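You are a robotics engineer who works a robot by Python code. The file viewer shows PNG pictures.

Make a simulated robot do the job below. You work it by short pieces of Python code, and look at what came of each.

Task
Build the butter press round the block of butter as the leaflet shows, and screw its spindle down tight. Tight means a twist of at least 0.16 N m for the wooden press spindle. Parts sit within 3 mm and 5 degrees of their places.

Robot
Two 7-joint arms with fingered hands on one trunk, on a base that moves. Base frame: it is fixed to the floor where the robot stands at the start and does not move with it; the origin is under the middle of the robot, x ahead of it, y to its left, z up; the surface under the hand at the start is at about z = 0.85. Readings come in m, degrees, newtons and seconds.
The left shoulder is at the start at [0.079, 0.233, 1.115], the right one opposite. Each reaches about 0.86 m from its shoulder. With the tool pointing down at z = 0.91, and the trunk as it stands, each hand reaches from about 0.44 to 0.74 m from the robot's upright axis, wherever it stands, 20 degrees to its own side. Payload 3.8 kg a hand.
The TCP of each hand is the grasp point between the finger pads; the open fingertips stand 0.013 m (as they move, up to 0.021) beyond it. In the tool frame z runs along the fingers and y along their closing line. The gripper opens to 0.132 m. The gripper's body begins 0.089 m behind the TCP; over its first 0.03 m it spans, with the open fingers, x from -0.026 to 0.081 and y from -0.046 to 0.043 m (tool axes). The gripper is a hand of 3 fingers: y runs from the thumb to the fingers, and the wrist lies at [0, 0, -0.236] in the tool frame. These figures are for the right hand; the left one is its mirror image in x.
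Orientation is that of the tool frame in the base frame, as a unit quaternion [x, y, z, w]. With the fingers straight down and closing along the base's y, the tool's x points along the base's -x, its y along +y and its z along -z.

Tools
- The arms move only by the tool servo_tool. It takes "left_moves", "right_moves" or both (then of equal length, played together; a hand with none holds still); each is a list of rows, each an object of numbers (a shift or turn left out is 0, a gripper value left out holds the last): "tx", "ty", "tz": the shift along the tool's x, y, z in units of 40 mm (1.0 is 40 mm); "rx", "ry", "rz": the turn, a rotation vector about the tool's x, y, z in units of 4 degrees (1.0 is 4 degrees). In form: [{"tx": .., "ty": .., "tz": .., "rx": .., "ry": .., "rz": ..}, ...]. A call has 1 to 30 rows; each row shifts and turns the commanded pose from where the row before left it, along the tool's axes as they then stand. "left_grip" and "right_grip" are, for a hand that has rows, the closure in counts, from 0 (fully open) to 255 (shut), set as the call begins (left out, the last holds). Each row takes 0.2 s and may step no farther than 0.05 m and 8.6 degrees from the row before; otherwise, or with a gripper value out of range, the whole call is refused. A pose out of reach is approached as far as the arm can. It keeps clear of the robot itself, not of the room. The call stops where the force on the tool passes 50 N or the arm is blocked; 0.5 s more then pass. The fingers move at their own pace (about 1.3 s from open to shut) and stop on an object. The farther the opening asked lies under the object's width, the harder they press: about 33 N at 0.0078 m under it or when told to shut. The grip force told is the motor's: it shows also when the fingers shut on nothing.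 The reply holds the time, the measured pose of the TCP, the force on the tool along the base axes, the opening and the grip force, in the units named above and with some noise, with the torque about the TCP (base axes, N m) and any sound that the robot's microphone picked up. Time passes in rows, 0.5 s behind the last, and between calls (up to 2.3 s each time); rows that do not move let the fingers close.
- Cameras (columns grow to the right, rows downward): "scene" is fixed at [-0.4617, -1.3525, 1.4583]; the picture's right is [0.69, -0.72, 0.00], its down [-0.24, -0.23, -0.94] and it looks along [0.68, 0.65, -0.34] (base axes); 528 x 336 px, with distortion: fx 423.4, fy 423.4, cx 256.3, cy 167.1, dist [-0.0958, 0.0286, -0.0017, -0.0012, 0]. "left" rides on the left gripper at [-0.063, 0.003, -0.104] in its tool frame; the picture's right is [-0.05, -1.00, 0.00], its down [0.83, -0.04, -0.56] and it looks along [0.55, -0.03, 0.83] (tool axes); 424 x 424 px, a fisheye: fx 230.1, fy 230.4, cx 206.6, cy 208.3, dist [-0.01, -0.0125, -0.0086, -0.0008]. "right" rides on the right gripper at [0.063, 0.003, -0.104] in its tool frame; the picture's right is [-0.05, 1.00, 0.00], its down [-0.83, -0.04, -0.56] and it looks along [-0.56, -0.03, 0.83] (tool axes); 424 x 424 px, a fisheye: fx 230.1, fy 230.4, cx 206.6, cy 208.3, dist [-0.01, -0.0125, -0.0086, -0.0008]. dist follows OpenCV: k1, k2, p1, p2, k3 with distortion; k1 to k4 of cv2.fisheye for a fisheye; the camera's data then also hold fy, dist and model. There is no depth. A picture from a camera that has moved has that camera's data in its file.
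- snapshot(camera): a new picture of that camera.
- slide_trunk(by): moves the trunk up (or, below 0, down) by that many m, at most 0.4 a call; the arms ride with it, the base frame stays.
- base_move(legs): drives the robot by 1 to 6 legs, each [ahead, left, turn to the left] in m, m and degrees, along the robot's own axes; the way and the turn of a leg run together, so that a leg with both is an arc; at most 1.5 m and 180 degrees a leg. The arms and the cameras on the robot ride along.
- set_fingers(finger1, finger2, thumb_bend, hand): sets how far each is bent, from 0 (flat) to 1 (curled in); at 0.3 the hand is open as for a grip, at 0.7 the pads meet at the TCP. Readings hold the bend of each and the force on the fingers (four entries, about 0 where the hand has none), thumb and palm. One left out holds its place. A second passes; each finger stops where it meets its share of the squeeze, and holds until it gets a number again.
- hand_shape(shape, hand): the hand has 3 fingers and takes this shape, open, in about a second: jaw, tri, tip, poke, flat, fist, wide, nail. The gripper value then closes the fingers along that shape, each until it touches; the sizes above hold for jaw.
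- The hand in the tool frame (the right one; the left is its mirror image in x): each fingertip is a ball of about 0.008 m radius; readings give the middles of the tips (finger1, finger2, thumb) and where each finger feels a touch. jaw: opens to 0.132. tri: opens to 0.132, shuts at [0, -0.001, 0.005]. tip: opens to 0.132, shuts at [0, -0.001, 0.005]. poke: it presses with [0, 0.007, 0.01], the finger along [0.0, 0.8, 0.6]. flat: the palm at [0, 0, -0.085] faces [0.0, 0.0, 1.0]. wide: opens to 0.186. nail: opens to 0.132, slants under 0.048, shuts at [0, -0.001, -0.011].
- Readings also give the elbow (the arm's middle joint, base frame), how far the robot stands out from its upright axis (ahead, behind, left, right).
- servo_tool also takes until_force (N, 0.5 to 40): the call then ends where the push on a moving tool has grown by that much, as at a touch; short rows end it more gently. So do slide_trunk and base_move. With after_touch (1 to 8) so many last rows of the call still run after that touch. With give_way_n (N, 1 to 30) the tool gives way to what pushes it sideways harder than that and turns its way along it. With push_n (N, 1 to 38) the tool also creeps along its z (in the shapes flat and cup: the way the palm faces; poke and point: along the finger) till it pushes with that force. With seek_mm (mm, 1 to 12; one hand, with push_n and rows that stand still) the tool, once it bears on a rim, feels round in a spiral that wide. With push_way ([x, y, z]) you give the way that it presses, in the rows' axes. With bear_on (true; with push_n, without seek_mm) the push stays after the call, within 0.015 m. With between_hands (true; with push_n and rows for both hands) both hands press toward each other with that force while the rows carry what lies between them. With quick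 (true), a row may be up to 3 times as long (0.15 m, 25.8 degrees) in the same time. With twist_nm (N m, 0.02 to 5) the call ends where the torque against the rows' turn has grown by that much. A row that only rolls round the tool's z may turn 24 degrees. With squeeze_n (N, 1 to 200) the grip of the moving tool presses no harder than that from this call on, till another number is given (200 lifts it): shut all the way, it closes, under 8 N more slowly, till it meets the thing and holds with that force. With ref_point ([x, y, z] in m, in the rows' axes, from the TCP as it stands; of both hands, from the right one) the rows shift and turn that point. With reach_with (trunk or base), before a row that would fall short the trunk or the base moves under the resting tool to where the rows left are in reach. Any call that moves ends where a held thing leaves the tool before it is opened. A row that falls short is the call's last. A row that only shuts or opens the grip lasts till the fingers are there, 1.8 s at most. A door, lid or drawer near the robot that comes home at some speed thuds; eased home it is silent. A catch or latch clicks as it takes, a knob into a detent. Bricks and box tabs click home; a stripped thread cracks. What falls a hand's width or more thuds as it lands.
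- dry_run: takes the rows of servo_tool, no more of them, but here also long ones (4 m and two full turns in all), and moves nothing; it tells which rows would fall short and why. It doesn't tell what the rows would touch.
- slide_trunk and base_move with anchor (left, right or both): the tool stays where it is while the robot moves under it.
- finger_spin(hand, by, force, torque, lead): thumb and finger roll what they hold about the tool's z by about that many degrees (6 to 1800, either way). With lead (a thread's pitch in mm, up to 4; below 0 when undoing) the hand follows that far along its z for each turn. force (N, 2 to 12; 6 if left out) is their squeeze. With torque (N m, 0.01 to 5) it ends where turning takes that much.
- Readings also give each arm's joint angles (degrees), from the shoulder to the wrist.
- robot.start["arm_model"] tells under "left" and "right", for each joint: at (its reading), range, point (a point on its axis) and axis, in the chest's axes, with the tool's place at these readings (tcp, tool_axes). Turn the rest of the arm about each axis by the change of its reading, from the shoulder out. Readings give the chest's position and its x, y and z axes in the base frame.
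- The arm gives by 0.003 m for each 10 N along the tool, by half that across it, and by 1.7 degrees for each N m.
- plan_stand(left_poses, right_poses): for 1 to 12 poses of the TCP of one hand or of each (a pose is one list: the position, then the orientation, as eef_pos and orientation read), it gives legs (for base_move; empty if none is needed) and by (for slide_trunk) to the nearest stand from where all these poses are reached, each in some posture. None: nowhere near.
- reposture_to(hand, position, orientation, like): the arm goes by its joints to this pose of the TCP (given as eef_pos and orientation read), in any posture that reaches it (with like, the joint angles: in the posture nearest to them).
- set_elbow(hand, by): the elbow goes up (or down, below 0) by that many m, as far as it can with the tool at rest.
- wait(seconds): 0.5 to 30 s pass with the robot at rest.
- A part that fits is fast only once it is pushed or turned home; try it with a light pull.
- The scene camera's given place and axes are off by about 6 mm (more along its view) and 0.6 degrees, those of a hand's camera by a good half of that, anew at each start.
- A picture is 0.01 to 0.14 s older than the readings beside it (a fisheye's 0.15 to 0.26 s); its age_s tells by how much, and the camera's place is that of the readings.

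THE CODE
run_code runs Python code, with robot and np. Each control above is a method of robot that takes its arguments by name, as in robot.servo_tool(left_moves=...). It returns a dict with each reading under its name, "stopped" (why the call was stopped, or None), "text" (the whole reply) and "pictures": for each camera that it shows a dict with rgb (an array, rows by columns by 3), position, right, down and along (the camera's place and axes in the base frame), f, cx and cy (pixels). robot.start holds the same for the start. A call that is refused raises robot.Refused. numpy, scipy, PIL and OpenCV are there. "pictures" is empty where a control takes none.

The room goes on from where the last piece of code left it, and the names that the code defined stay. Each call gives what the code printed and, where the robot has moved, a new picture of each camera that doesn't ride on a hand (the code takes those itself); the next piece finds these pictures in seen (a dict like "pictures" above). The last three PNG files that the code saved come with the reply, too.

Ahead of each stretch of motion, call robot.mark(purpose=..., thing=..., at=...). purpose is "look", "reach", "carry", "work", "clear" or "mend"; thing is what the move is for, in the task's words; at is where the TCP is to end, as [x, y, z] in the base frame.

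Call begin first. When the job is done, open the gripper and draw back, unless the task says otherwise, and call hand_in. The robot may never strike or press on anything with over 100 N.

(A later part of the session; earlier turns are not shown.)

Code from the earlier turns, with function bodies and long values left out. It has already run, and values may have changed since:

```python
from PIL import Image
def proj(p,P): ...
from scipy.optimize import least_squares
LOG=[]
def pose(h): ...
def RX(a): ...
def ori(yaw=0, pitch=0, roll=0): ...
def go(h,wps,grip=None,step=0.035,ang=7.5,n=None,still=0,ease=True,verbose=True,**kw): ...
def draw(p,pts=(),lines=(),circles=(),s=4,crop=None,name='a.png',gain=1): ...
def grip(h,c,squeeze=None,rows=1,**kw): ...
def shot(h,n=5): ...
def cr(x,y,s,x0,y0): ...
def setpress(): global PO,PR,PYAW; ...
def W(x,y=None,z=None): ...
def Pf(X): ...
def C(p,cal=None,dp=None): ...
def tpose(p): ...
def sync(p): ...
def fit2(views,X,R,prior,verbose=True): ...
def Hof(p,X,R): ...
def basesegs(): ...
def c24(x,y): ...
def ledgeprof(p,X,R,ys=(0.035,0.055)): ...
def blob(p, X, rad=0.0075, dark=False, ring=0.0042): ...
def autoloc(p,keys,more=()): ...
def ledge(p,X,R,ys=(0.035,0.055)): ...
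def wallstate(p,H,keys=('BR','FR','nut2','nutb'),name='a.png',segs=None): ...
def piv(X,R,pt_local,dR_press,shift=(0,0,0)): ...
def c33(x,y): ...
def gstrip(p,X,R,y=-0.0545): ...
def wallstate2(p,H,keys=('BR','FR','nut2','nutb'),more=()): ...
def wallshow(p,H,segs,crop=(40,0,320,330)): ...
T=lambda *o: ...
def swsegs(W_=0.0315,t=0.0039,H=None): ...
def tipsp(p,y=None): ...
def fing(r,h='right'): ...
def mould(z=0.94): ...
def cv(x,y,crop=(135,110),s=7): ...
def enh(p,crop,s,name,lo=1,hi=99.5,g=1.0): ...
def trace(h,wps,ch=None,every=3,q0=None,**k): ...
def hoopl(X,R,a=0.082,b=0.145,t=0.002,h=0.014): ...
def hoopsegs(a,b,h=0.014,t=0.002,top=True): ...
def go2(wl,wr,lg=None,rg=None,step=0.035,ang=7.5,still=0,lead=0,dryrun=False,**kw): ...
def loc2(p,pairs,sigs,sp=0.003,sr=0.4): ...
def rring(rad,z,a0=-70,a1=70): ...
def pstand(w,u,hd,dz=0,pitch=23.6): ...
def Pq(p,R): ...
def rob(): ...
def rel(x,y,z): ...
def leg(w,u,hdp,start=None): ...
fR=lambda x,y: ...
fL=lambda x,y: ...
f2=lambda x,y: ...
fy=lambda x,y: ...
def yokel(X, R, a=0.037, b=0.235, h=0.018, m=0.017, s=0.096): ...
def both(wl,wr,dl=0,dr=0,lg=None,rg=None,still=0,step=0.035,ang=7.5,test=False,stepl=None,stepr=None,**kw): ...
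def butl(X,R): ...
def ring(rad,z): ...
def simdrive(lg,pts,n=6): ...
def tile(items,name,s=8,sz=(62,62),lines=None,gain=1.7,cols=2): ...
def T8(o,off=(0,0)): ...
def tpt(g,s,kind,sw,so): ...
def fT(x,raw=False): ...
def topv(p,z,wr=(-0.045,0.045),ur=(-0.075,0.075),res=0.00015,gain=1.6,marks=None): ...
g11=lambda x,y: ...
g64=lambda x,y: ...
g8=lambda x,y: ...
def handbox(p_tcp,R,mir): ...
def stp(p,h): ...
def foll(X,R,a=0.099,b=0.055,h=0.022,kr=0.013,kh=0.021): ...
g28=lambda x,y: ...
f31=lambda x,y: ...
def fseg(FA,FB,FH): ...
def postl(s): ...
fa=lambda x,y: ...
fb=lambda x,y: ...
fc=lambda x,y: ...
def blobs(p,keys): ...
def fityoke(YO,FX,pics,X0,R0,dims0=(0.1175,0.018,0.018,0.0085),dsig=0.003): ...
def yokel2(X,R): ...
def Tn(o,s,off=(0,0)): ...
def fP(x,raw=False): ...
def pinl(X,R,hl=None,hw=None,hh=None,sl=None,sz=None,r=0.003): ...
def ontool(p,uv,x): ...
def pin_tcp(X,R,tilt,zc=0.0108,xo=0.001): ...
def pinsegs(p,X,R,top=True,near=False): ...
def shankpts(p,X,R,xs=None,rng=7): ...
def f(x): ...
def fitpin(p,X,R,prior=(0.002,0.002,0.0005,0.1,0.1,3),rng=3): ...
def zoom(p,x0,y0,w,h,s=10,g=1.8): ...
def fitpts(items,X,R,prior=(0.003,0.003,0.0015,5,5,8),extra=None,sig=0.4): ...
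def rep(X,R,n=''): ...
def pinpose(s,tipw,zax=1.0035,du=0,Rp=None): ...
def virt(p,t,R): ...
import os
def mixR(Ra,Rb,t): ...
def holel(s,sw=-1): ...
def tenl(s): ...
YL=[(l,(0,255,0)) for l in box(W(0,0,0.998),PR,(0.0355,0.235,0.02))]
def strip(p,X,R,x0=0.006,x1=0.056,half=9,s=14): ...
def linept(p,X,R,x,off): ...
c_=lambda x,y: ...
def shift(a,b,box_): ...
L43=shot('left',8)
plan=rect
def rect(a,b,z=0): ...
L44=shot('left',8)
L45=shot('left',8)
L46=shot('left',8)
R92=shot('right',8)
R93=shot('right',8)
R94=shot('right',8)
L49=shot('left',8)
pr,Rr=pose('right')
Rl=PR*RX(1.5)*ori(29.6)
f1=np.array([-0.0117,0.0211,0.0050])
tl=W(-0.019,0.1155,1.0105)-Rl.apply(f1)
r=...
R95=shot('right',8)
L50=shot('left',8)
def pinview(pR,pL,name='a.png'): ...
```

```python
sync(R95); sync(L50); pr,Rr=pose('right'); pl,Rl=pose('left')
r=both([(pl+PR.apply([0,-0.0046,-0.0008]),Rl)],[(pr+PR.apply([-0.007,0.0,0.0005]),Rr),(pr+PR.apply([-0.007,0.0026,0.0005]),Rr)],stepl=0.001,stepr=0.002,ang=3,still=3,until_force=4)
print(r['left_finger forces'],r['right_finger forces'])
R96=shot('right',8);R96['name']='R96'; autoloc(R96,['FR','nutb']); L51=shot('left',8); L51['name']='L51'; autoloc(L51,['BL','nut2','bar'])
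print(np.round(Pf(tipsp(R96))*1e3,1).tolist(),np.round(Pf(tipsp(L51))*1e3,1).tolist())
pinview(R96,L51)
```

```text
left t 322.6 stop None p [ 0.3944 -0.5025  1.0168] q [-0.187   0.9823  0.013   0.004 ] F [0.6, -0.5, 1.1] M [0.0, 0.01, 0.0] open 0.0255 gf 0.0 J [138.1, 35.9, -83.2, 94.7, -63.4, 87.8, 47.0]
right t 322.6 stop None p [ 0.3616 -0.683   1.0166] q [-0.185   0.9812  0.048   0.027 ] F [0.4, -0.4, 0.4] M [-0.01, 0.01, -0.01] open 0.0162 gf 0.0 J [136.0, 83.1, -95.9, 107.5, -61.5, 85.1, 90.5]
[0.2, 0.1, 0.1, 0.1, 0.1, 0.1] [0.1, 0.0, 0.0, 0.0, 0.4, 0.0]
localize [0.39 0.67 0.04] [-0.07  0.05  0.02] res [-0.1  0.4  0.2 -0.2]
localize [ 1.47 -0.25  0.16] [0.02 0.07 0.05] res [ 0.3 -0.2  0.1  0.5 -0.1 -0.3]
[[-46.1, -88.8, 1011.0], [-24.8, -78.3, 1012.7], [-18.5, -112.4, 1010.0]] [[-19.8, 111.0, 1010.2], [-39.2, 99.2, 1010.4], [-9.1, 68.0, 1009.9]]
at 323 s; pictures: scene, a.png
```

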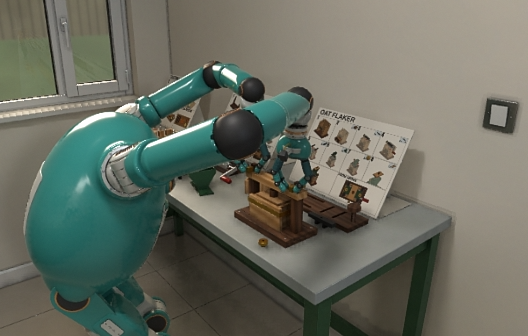

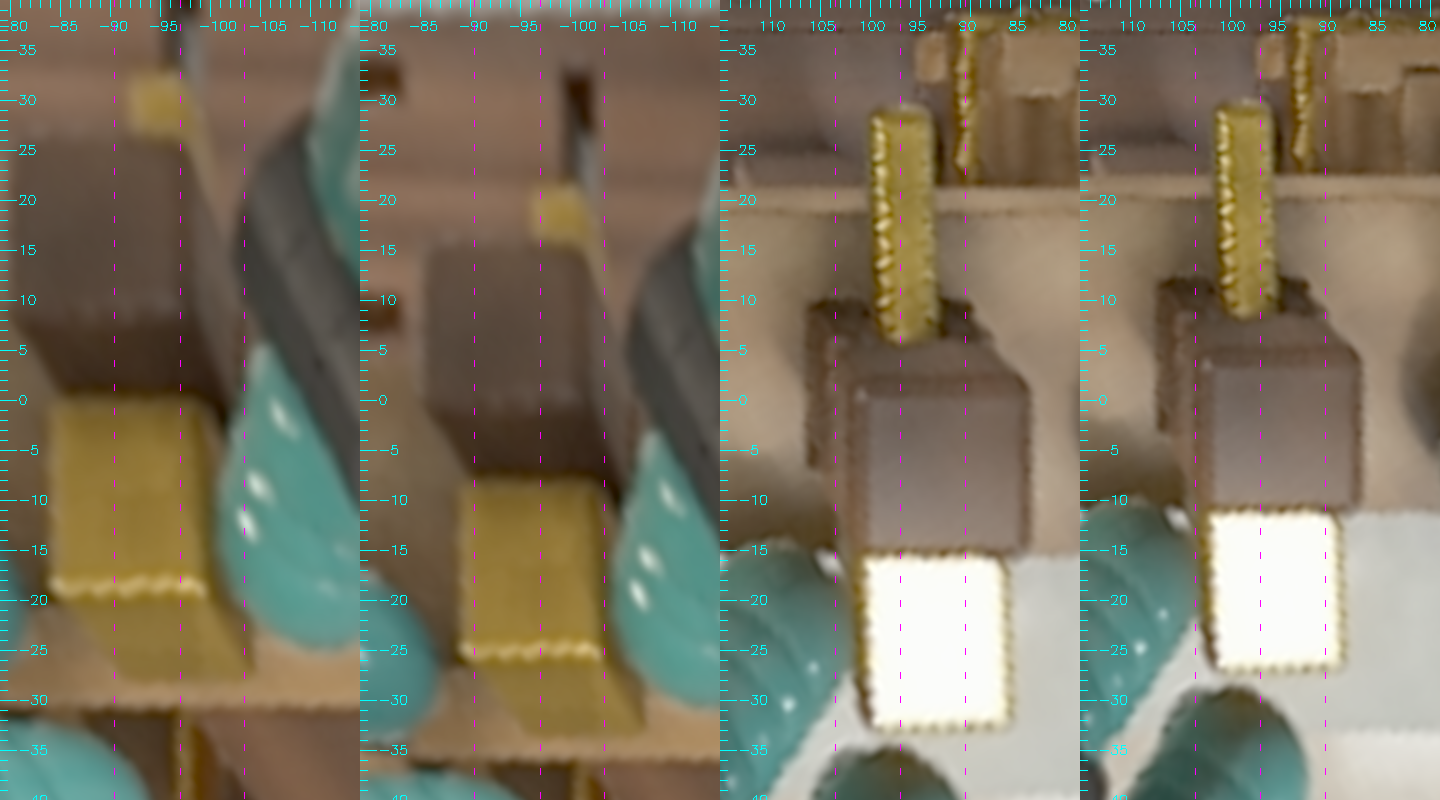

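```python
SP=W(0.185,-0.15,0.90)
allp={k:v for k,v in globals().items() if isinstance(v,dict) and 'rgb' in v and 'h' in v and 'st' in v and k[0] in 'LR' and k[1:].isdigit()}
res=[]
for k,p in allp.items():
    p['name']=k; c=C(p); d=SP-c['position']; D=np.linalg.norm(d)
    if d@c['along']/D>0.55:
        uv=proj(c,SP)
        if 15<uv[0]<410 and 15<uv[1]<335: res.append((round(D,3),k,np.round(uv).tolist(),np.round(Pf(c['position']),2).tolist(),'dp' in p))
res.sort()
for a in res[:40]: print(a)
tile([(allp[k],SP) for k in('R82','R85','R83','R86','R52','R61','R63','L32')],'a.png',s=4,sz=(100,100),cols=4,gain=1.9)
```

```text
(np.float64(0.146), 'R84', [408.0, 230.0], [0.06, -0.19, 0.96], False)
(np.float64(0.149), 'R83', [404.0, 226.0], [0.06, -0.19, 0.97], False)
(np.float64(0.158), 'R53', [223.0, 252.0], [0.2, -0.04, 1.01], False)
(np.float64(0.158), 'R54', [222.0, 252.0], [0.2, -0.04, 1.01], False)
(np.float64(0.158), 'R55', [224.0, 251.0], [0.19, -0.04, 1.01], False)
(np.float64(0.166), 'R82', [374.0, 193.0], [0.06, -0.19, 1.0], False)
(np.float64(0.166), 'R85', [374.0, 192.0], [0.06, -0.19, 1.0], False)
(np.float64(0.179), 'R38', [174.0, 21.0], [0.17, -0.1, 1.07], False)
(np.float64(0.193), 'R52', [218.0, 215.0], [0.2, -0.04, 1.06], True)
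(np.float64(0.24), 'R61', [132.0, 100.0], [0.14, -0.21, 1.13], True)
(np.float64(0.24), 'R62', [132.0, 100.0], [0.14, -0.21, 1.13], True)
(np.float64(0.279), 'R57', [387.0, 214.0], [0.01, 0.0, 1.06], True)
(np.float64(0.279), 'R58', [387.0, 215.0], [0.01, 0.0, 1.06], True)
(np.float64(0.285), 'R18', [381.0, 315.0], [0.0, 0.06, 0.98], True)
(np.float64(0.286), 'R17', [379.0, 314.0], [0.01, 0.06, 0.98], True)
(np.float64(0.287), 'R19', [379.0, 313.0], [0.0, 0.06, 0.98], True)
(np.float64(0.29), 'R15', [378.0, 308.0], [0.0, 0.06, 0.99], True)
(np.float64(0.294), 'R16', [377.0, 309.0], [0.0, 0.06, 0.99], True)
(np.float64(0.303), 'R59', [366.0, 278.0], [0.0, 0.05, 1.03], False)
(np.float64(0.304), 'R60', [367.0, 278.0], [0.0, 0.05, 1.03], True)
(np.float64(0.307), 'L10', [351.0, 290.0], [-0.01, 0.05, 1.04], False)
(np.float64(0.311), 'L24', [349.0, 284.0], [-0.0, 0.05, 1.04], True)
(np.float64(0.312), 'L25', [349.0, 284.0], [-0.0, 0.05, 1.04], True)
(np.float64(0.312), 'R23', [236.0, 320.0], [0.16, 0.12, 1.05], False)
(np.float64(0.315), 'L26', [349.0, 284.0], [-0.01, 0.05, 1.05], True)
(np.float64(0.315), 'L27', [347.0, 286.0], [-0.0, 0.06, 1.05], True)
(np.float64(0.315), 'R56', [364.0, 190.0], [0.01, 0.0, 1.11], True)
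(np.float64(0.326), 'L21', [340.0, 278.0], [-0.0, 0.06, 1.06], False)
(np.float64(0.326), 'L22', [340.0, 278.0], [-0.0, 0.06, 1.06], True)
(np.float64(0.326), 'L23', [340.0, 278.0], [-0.0, 0.06, 1.06], True)
(np.float64(0.329), 'L9', [338.0, 268.0], [-0.01, 0.05, 1.07], False)
(np.float64(0.332), 'R20', [238.0, 296.0], [0.15, 0.12, 1.08], True)
(np.float64(0.336), 'R93', [105.0, 254.0], [-0.08, -0.14, 1.11], True)
(np.float64(0.336), 'R94', [105.0, 254.0], [-0.08, -0.14, 1.11], True)
(np.float64(0.337), 'R95', [103.0, 252.0], [-0.08, -0.14, 1.11], True)
(np.float64(0.338), 'L20', [335.0, 267.0], [-0.0, 0.06, 1.08], False)
(np.float64(0.338), 'R91', [105.0, 254.0], [-0.08, -0.14, 1.11], True)
(np.float64(0.338), 'R92', [105.0, 254.0], [-0.08, -0.14, 1.11], True)
(np.float64(0.343), 'L19', [244.0, 286.0], [0.12, 0.12, 1.1], True)
(np.float64(0.343), 'R96', [100.0, 256.0], [-0.09, -0.14, 1.11], True)
R82 (324, 143)
R85 (324, 142)
R83 (324, 176)
R86 (104, 234)
R52 (168, 165)
R61 (82, 50)
R63 (30, 108)
L32 (324, 10)
at 323 s; pictures: a.png
```

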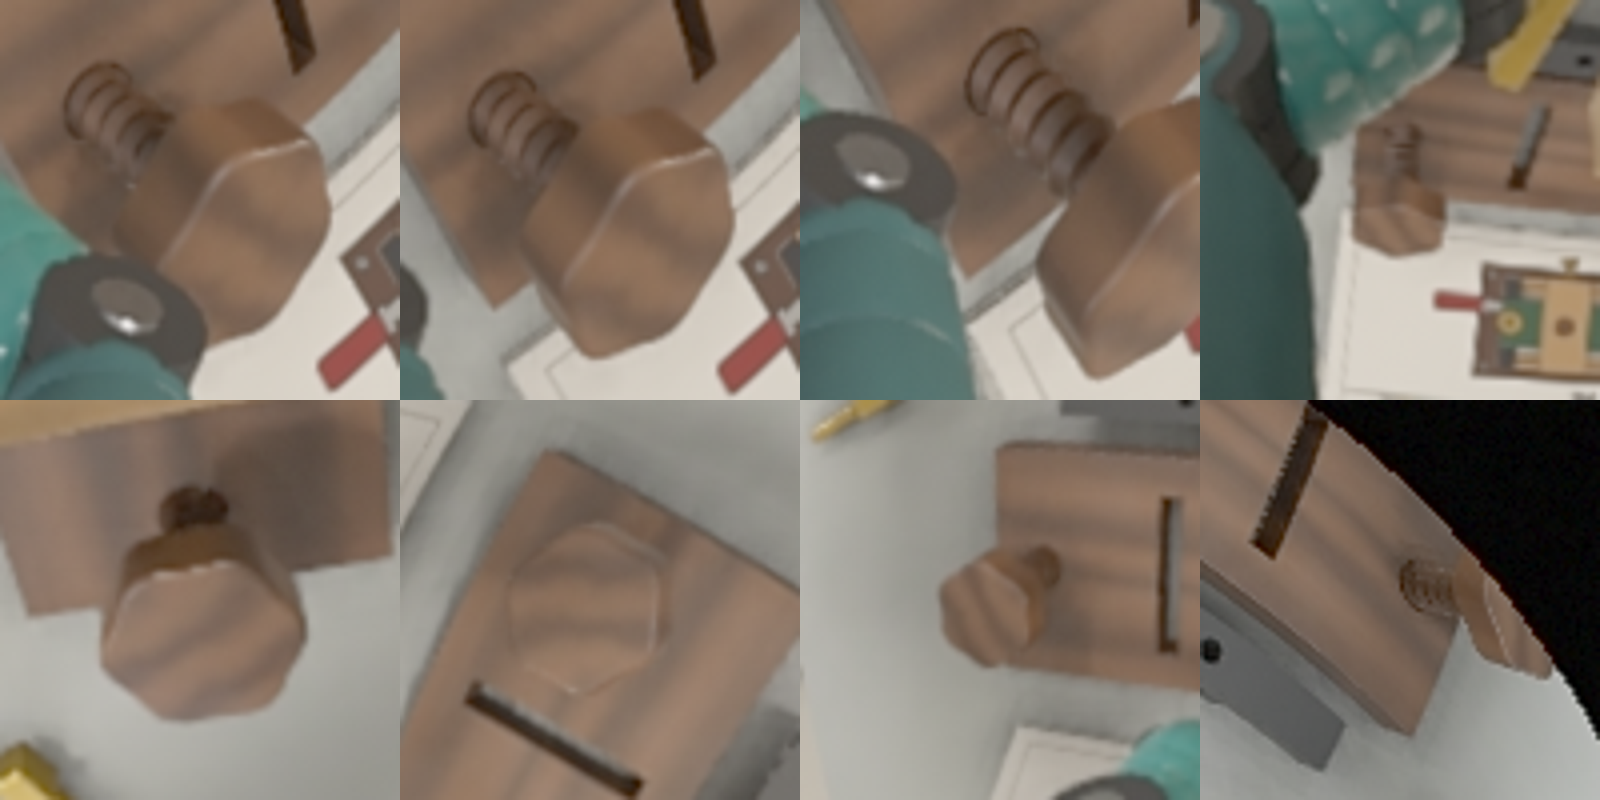

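```python
tile([(allp[k],W(0.185,-0.15,0.905)) for k in('R52','R61','R53','R85')],'a.png',s=8,sz=(90,90),cols=2,gain=1.9)
tile([(allp[k],W(0.185,-0.15,0.895)) for k in('R57','R18','R60','L24','R83','R96')],'b.png',s=6,sz=(80,80),cols=3,gain=1.9)
```

```text
R52 (173, 174)
R61 (85, 55)
R53 (178, 213)
R85 (333, 151)
R57 (344, 172)
R18 (339, 271)
R60 (325, 235)
L24 (307, 241)
R83 (344, 181)
R96 (61, 213)
at 323 s; pictures: a.png, b.png
```

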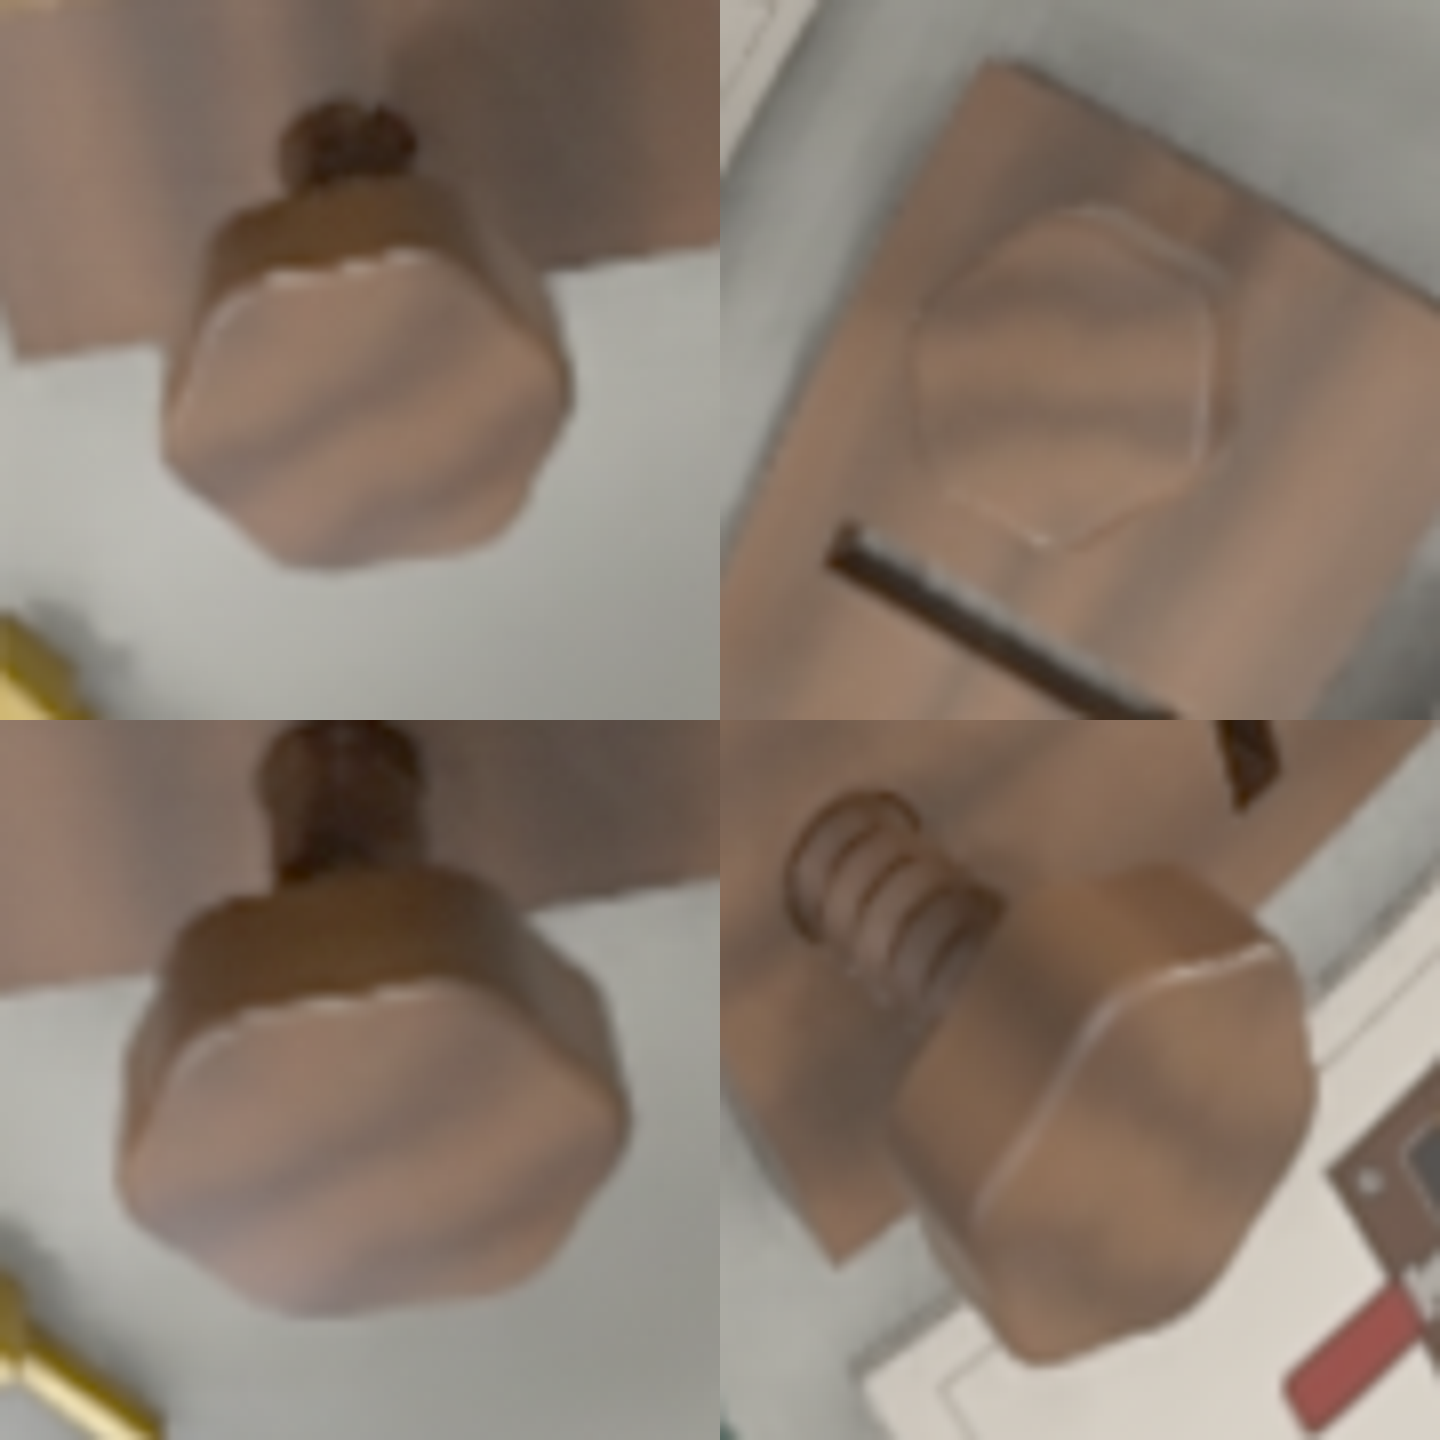

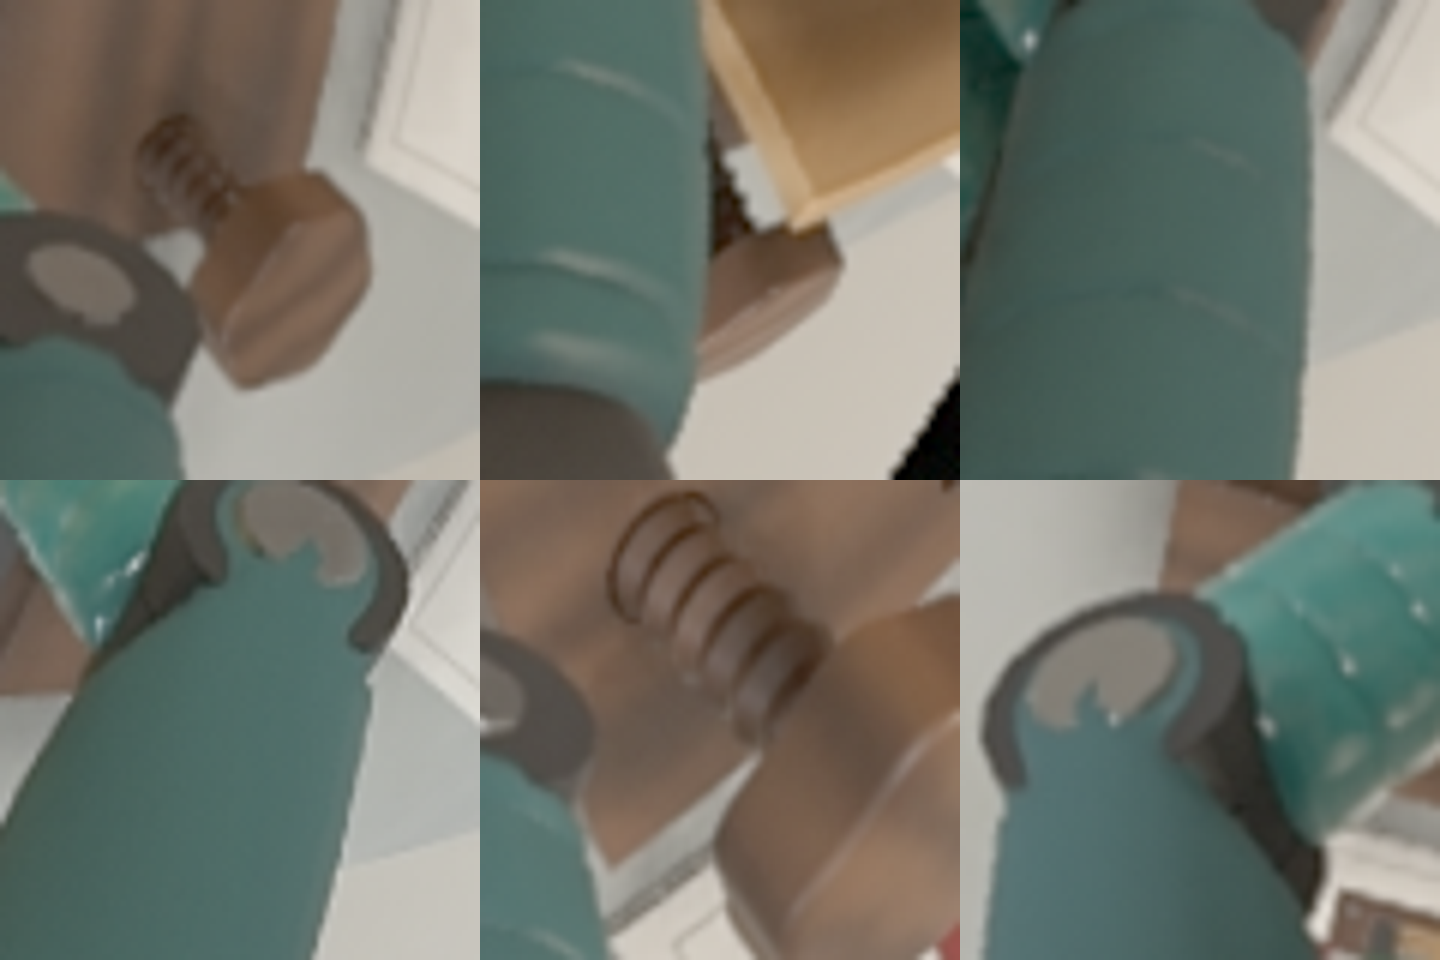

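```python
obs={'R52':[cr(x,y,8,173,174) for x,y in((240,288),(432,252),(575,385),(503,540),(290,570),(162,445))],
'R61':[cr(x-720,y,8,85,55) for x,y in((1093,210),(1213,300),(1195,478),(1050,548),(925,470),(922,312))],
'R53':[cr(x,y-720,8,178,213) for x,y in((205,1040),(468,980),(633,1115),(530,1287),(280,1312),(117,1190))],
'R85':[cr(x-720,y-720,8,333,151) for x,y in((1118,995),(1283,950),(1318,1095),(1195,1310),(1030,1365),(975,1215))]}
def hexp(x,z=None): 
    a=np.radians(x[4]+60*np.arange(6)); return W(np.stack([x[0]+x[3]*np.cos(a),x[1]+x[3]*np.sin(a),0*a+(x[2] if z is None else z)],1))
def f(x):
    o=[]
    for k,U in obs.items():
        Q=proj(C(allp[k]),hexp(x))
        for u in U: o+=list(Q[np.argmin(np.linalg.norm(Q-u,axis=1))]-u)
    return np.array(o)
best=min([least_squares(f,[0.185,-0.15,0.915,0.02,ph],x_scale=[.001]*4+[1]) for ph in(0,15,30,45)],key=lambda o:o.cost); SX=best.x
print(np.round(SX,4),np.round(best.fun.reshape(4,-1),1))
def circ(w,u,z,r,n=32): t=np.linspace(0,2*np.pi,n); return W(np.stack([w+r*np.cos(t),u+r*np.sin(t),0*t+z],1))
def hx(x,z=None): P=hexp(x,z); return np.vstack([P,P[:1]])
L=[hx(SX),(hx(SX,SX[2]-0.018),(255,0,255)),(circ(SX[0],SX[1],0.866,0.008),(0,255,0))]
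tile([(allp[k],W(0.185,-0.15,0.897)) for k in('R52','R85','R53','R83','R57','R61')],'a.png',s=5,sz=(100,100),cols=3,gain=1.9,lines=L)
```

```text
[ 0.1851 -0.1492  0.9156  0.0205 59.7121] [[-1.4  0.3  2.   0.3  0.3  0.4 -1.  -0.2  1.2 -0.2  0.3  1. ]
 [-4.6  0.7 -1.5 -0.1  0.1 -1.1  0.4  0.2 -1.  -0.1 -0.9 -0.8]
 [-0.7 -1.1  1.2  1.3 -0.5  1.8 -1.4 -0.5  0.3  0.4  0.2  1.4]
 [-0.7 -2.  -0.  -1.7 -0.8  1.1 -0.5 -1.6 -0.6 -1.1 -0.2 -0.6]]
R52 (168, 163)
R85 (321, 140)
R53 (173, 199)
R83 (324, 173)
R57 (324, 163)
R61 (82, 49)
at 323 s; pictures: a.png
```

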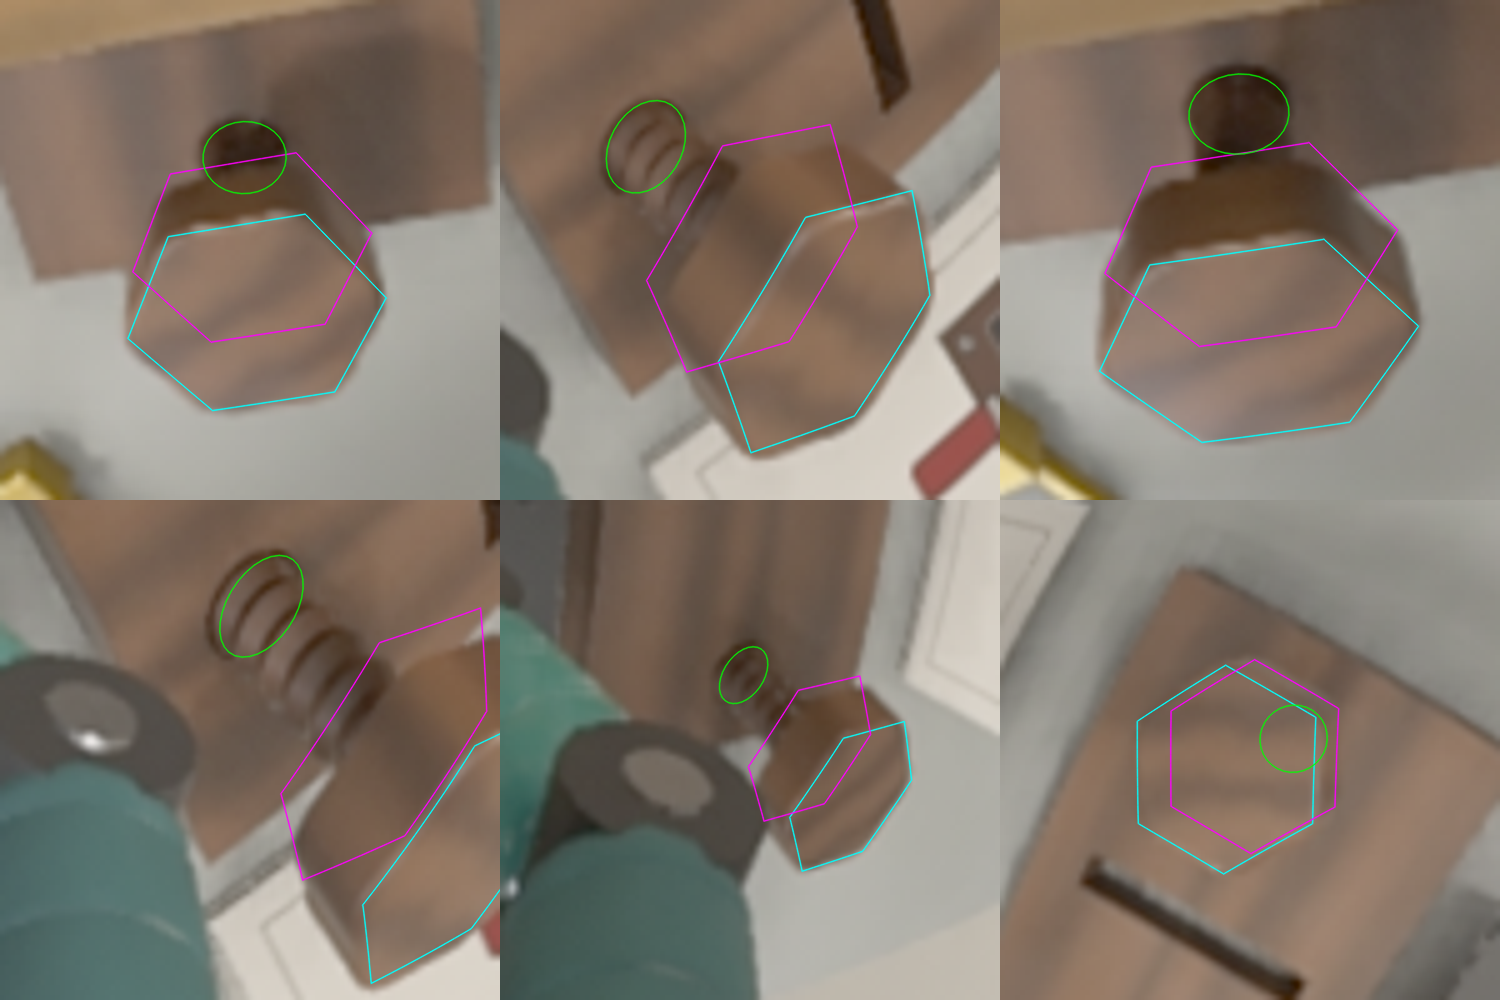

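```python
sync(R96); sync(L51); pr,Rr=pose('right'); pl,Rl=pose('left')
SC=W(SX[0],SX[1],0.9156); Rs=PR*ori(120); ts=W(SX[0],SX[1],0.9133)
wr=[(pr+PR.apply([-0.001,-0.0018,0.004]),Rr),(pr+PR.apply([-0.002,-0.003,0.03]),Rr),(W(0.03,-0.125,1.055),mixR(Rr,Rs,0.25)),(W(0.13,-0.147,1.03),mixR(Rr,Rs,0.7)),(ts+[0,0,0.045],Rs)]
Lp=(W(-0.06,0.20,1.06),PR*ori(33))
wl=[(pl+PR.apply([-0.001,0.003,0.004]),Rl),(pl+PR.apply([-0.004,0.008,0.03]),Rl),(W(-0.04,0.15,1.06),mixR(Rl,Lp[1],0.5)),Lp]
both(wl,wr,test=True,step=0.03)
L=tenl(1)+tenl(-1)+YL+[circ(0,0,0.998,0.0075),circ(0,0,1.006,0.007),circ(0,0,1.058,0.02),circ(0,0,1.072,0.02)]
draw(C(virt(L45,*Lp)),lines=L,s=2,name='a.png')
```

```text
0 [-0.021  0.091  1.028] [-0.029 -0.1    1.029] d 0.19
2 [-0.034  0.131  1.058] [-0.011 -0.11   1.052] d 0.24
4 [-0.054  0.187  1.06 ] [ 0.033 -0.126  1.055] d 0.32
6 [-0.06  0.2   1.06] [ 0.069 -0.136  1.051] d 0.36
8 [-0.06  0.2   1.06] [ 0.104 -0.143  1.041] d 0.38
10 [-0.06  0.2   1.06] [ 0.136 -0.147  1.027] d 0.40
12 [-0.06  0.2   1.06] [ 0.165 -0.149  0.993] d 0.42
14 [-0.06  0.2   1.06] [ 0.185 -0.149  0.958] d 0.43
15 every row is in reach
left fingertips at the last pose, as now bent (base frame): [[0.372, -0.36, 1.055], [0.35, -0.37, 1.055], [0.379, -0.403, 1.056]]
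right fingertips at the last pose, as now bent (base frame): [[0.556, -0.78, 0.955], [0.547, -0.758, 0.954], [0.582, -0.757, 0.956]]
at 323 s; pictures: scene, a.png
```

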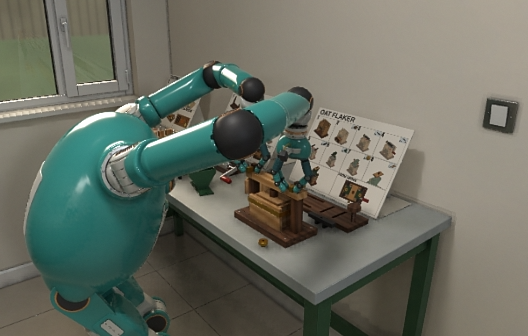

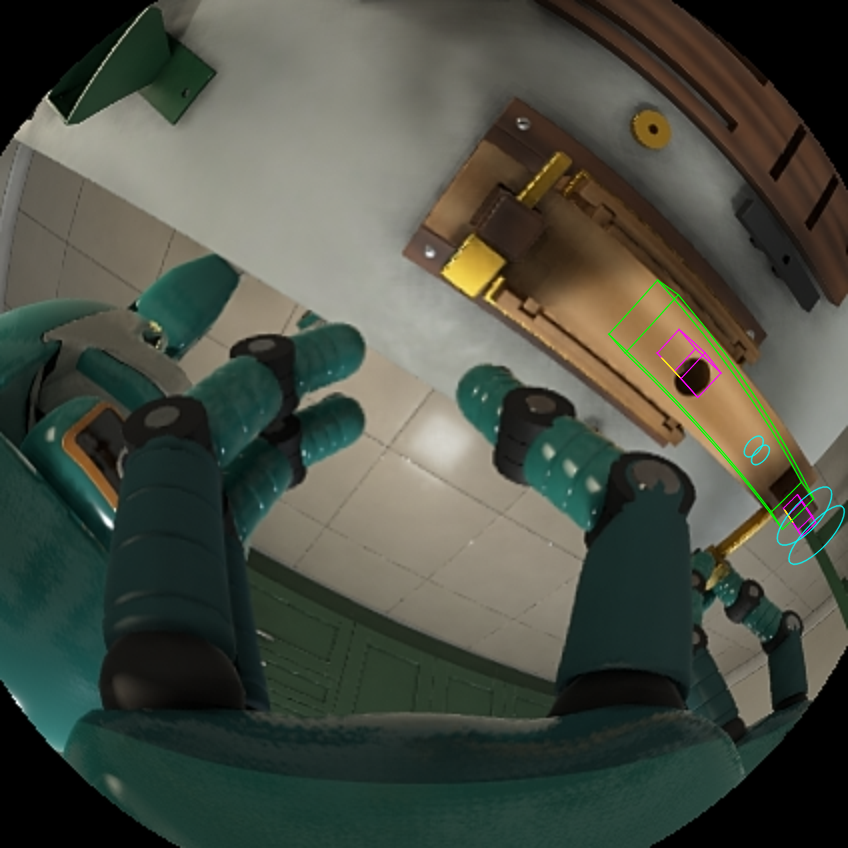

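```python
Lp=(W(-0.06,0.20,1.06),PR*ori(39))
robot.mark(purpose='clear',thing='pins',at=[float(v) for v in wr[1][0]])
r=both(wl[:2],wr[:2],step=0.008)
robot.mark(purpose='reach',thing='spindle',at=[float(v) for v in ts])
r=both([(W(-0.04,0.15,1.06),mixR(Rl,Lp[1],0.5)),Lp],wr[2:],rg=140,step=0.03,stepl=0.02,still=3)
R97=shot('right',8);R97['name']='R97'; L52=shot('left',8); L52['name']='L52'
def spl(w,u,zt,ph=0,hh_=0.014,ln=0.0515):
    x=[w,u,zt,0.0205,ph]; return [hx(x),(hx(x,zt-hh_),(255,0,255)),(circ(w,u,zt-hh_-ln,0.007),(0,255,0))]
draw(C(L52),lines=tenl(1)+tenl(-1),s=2,name='a.png',gain=1.5); draw(C(R97),lines=spl(*SX[:3])+[circ(SX[0],SX[1],0.866,0.008)],s=2,name='b.png',gain=1.6)
Image.fromarray(np.hstack([np.array(Image.open(n)) for n in('a.png','b.png')])).save('a.png'); os.remove('b.png')
```

```text
left t 324.0 stop None p [ 0.3905 -0.4936  1.0437] q [-0.187   0.9823  0.013   0.004 ] F [-0.2, 0.2, 0.3] M [0.0, -0.02, -0.01] open 0.0255 gf 0.1 J [140.3, 37.3, -81.2, 94.4, -60.9, 90.6, 47.0]
right t 324.0 stop None p [ 0.3589 -0.6865  1.0437] q [-0.185   0.9812  0.048   0.027 ] F [-0.5, 0.4, 0.5] M [-0.02, 0.0, 0.01] open 0.0162 gf 0.0 J [138.1, 83.3, -94.1, 105.3, -59.6, 89.3, 89.9]
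left t 327.4 stop None p [ 0.3728 -0.3866  1.0603] q [-0.27    0.9629 -0.002   0.001 ] F [0.1, -0.1, -0.6] M [0.03, -0.01, -0.03] open 0.0255 gf 0.1 J [143.8, 55.4, -78.9, 118.6, -55.1, 87.3, 63.5]
right t 327.4 stop None p [ 0.5658 -0.765   0.961 ] q [ 0.8299 -0.5579  0.003  -0.001 ] F [-0.4, -0.3, 0.6] M [-0.01, -0.03, 0.01] open 0.0591 gf 0.1 J [121.9, 40.8, -89.8, 35.5, -73.6, 93.0, -30.0]
at 327 s; pictures: scene, a.png
```

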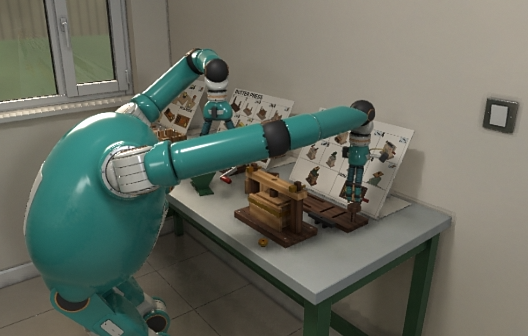

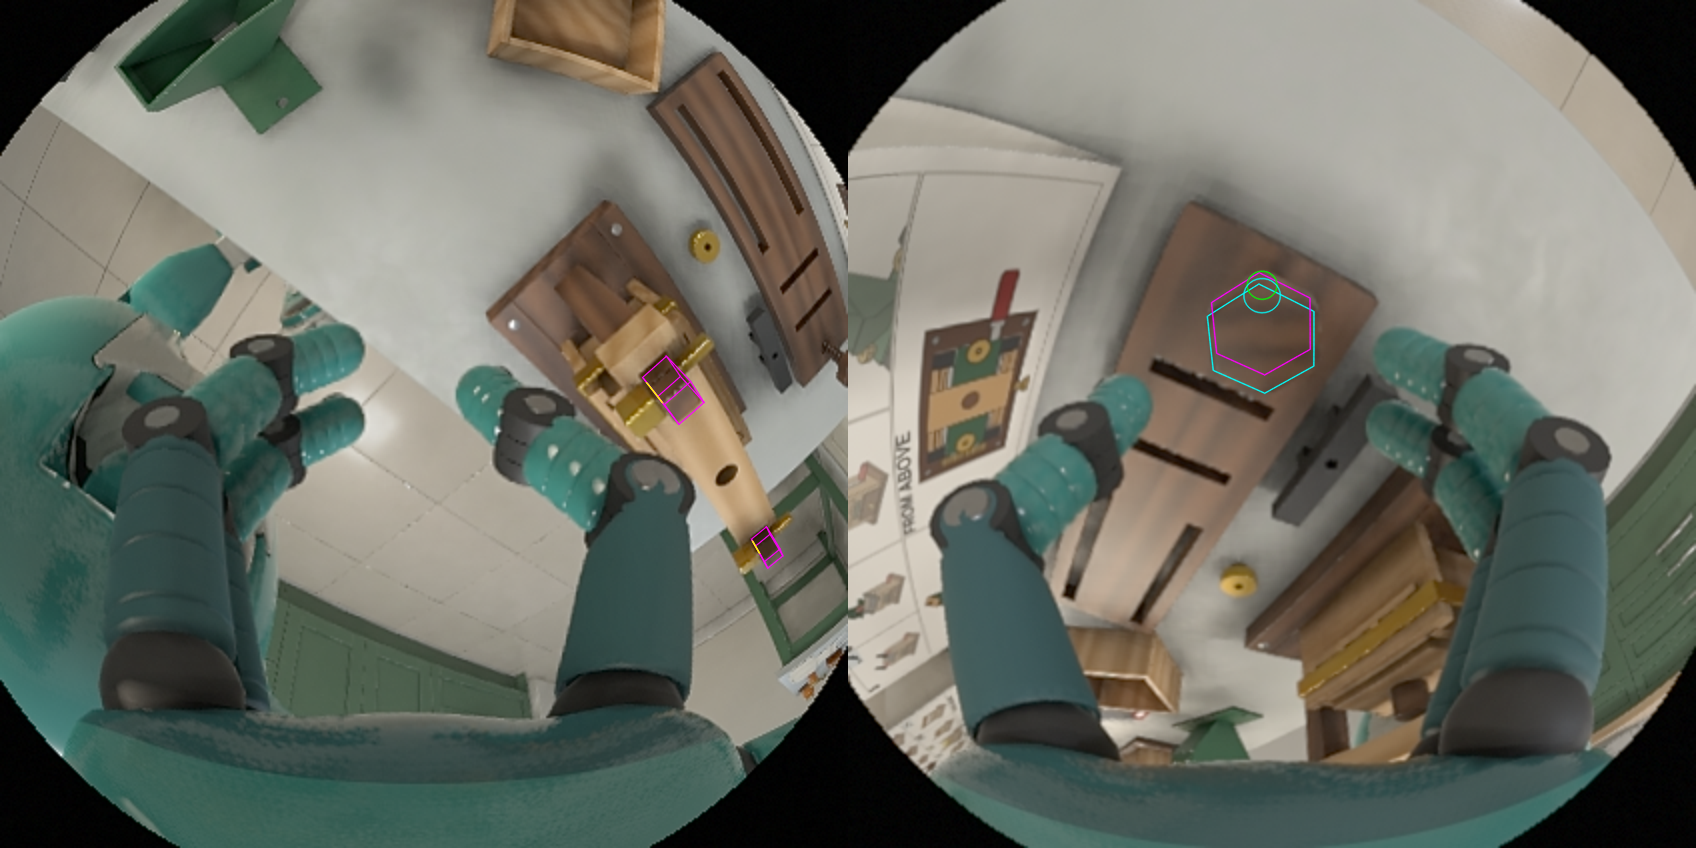

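```python
enh(R97,(167,125,247,205),9,'a.png',lo=0.5,hi=99.5)
draw(C(R97),lines=spl(*SX[:3])[:2],s=9,crop=(167,125,247,205),name='b.png',gain=1.9)
Image.fromarray(np.hstack([np.array(Image.open(n)) for n in('a.png','b.png')])).save('a.png'); os.remove('b.png')
autoloc(L52,['FL','BL','nut2'])
L=pinl(W(-0.0165,0.097,0.998),PR)+pinl(W(-0.0165,-0.097,0.998),PR)
tile([(L52,W(0,0.097,1.005)),(L52,W(0,-0.097,1.005))],'b.png',s=10,sz=(64,64),lines=L)
print(np.round(Pf(tpose(R97)[0]),4))
```

```text
localize [ 0.72  0.42 -0.06] [-0.06  0.09  0.11] res [ 0.2 -0.1 -0.  -0.2  0.   0.5]
L52 (301, 159)
L52 (349, 238)
[ 0.1855 -0.1499  0.9605]
at 327 s; pictures: a.png, b.png
```

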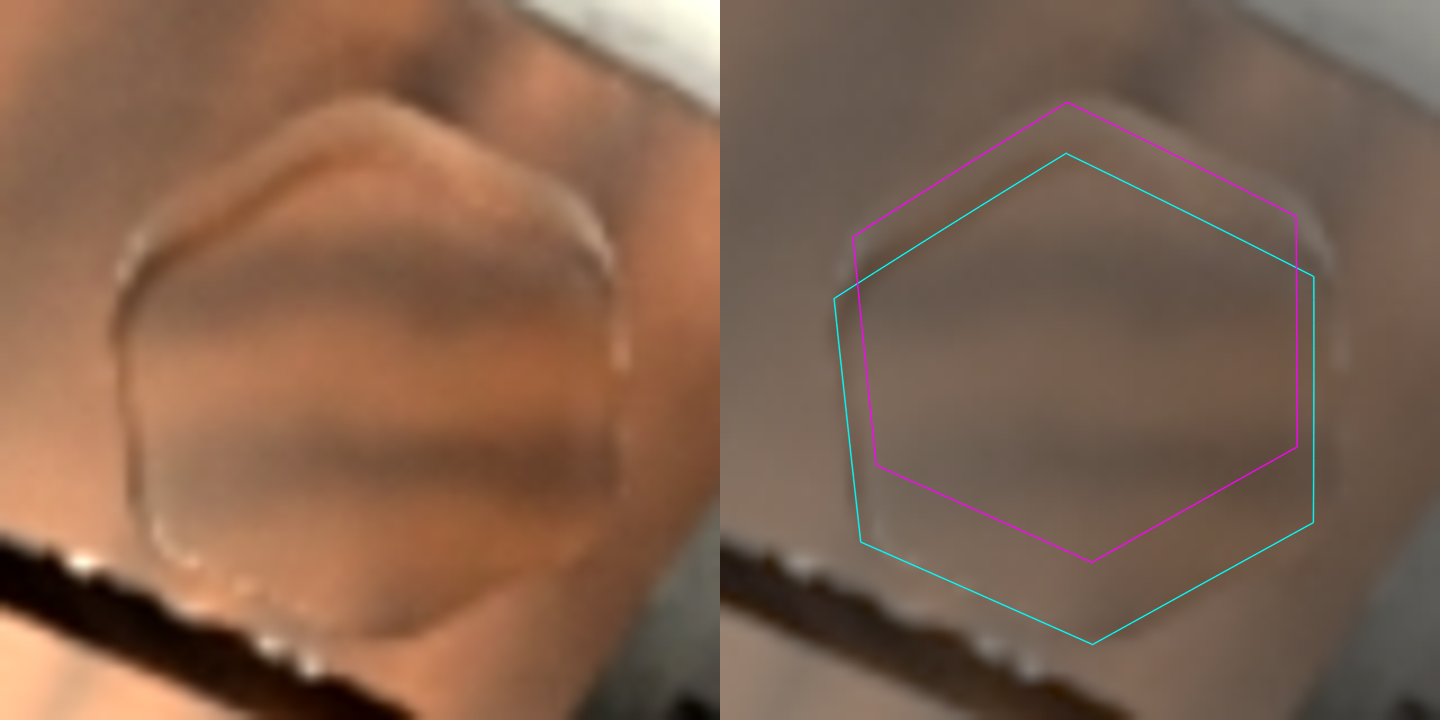

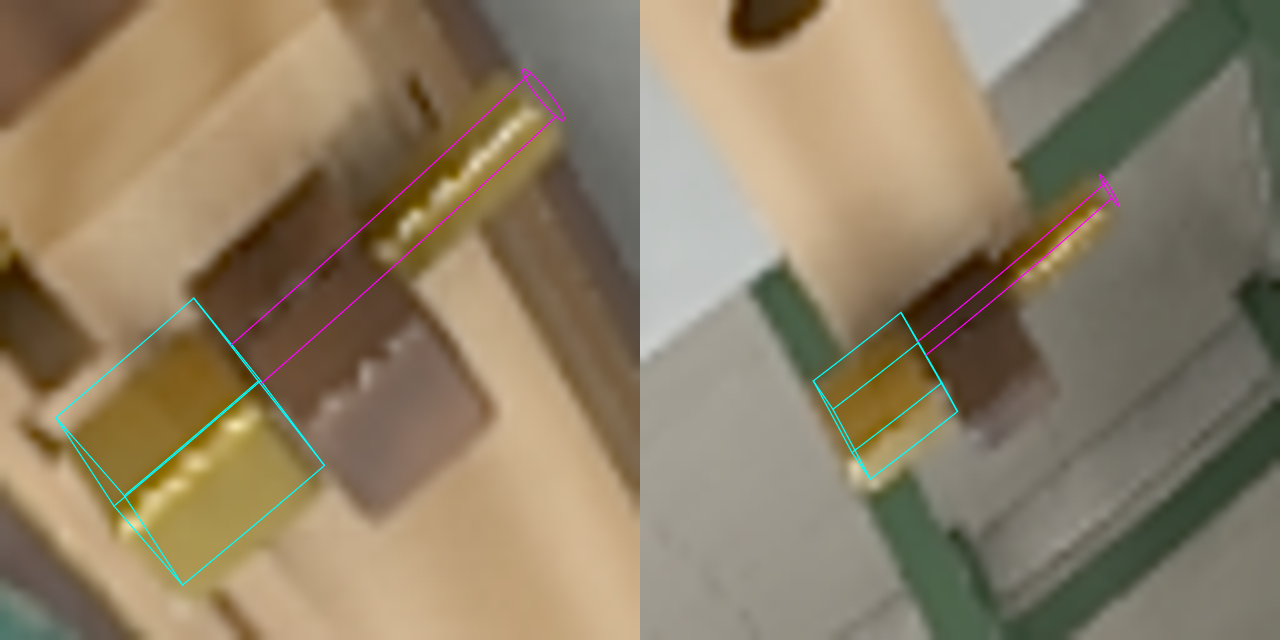

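```python
sync(R97)
ts=W(SX[0],SX[1],0.9133)+Rs.apply([0.0003,0.0009,0])
r=go('right',[(ts,Rs)],step=0.012,still=2)
R98=shot('right',8);R98['name']='R98'
print(np.round((tpose(R98)[0]-ts)*1e3,1),r['right_fingertips'])
sc=Pf(ts)
enh(R98,(147,140,267,260),6,'a.png',lo=0.5,hi=99.5)
draw(C(R98),lines=spl(sc[0],sc[1],0.9156),s=6,crop=(147,140,267,260),name='b.png',gain=1.9)
Image.fromarray(np.hstack([np.array(Image.open(n)) for n in('a.png','b.png')])).save('a.png'); os.remove('b.png')
```

```text
right t 328.9 stop None p [ 0.564  -0.7634  0.9135] q [ 0.8299 -0.5579  0.     -0.001 ] F [-0.2, 0.5, 0.2] M [-0.02, 0.01, 0.03] open 0.0591 gf 0.0 J [117.8, 41.7, -89.9, 39.7, -74.1, 88.4, -27.7]
[0.1 1.4 1.1] [[0.0123, 0.038, 0.0051], [-0.0125, 0.0374, 0.0046], [-0.0001, -0.0388, 0.004]]
at 329 s; pictures: scene, a.png
```

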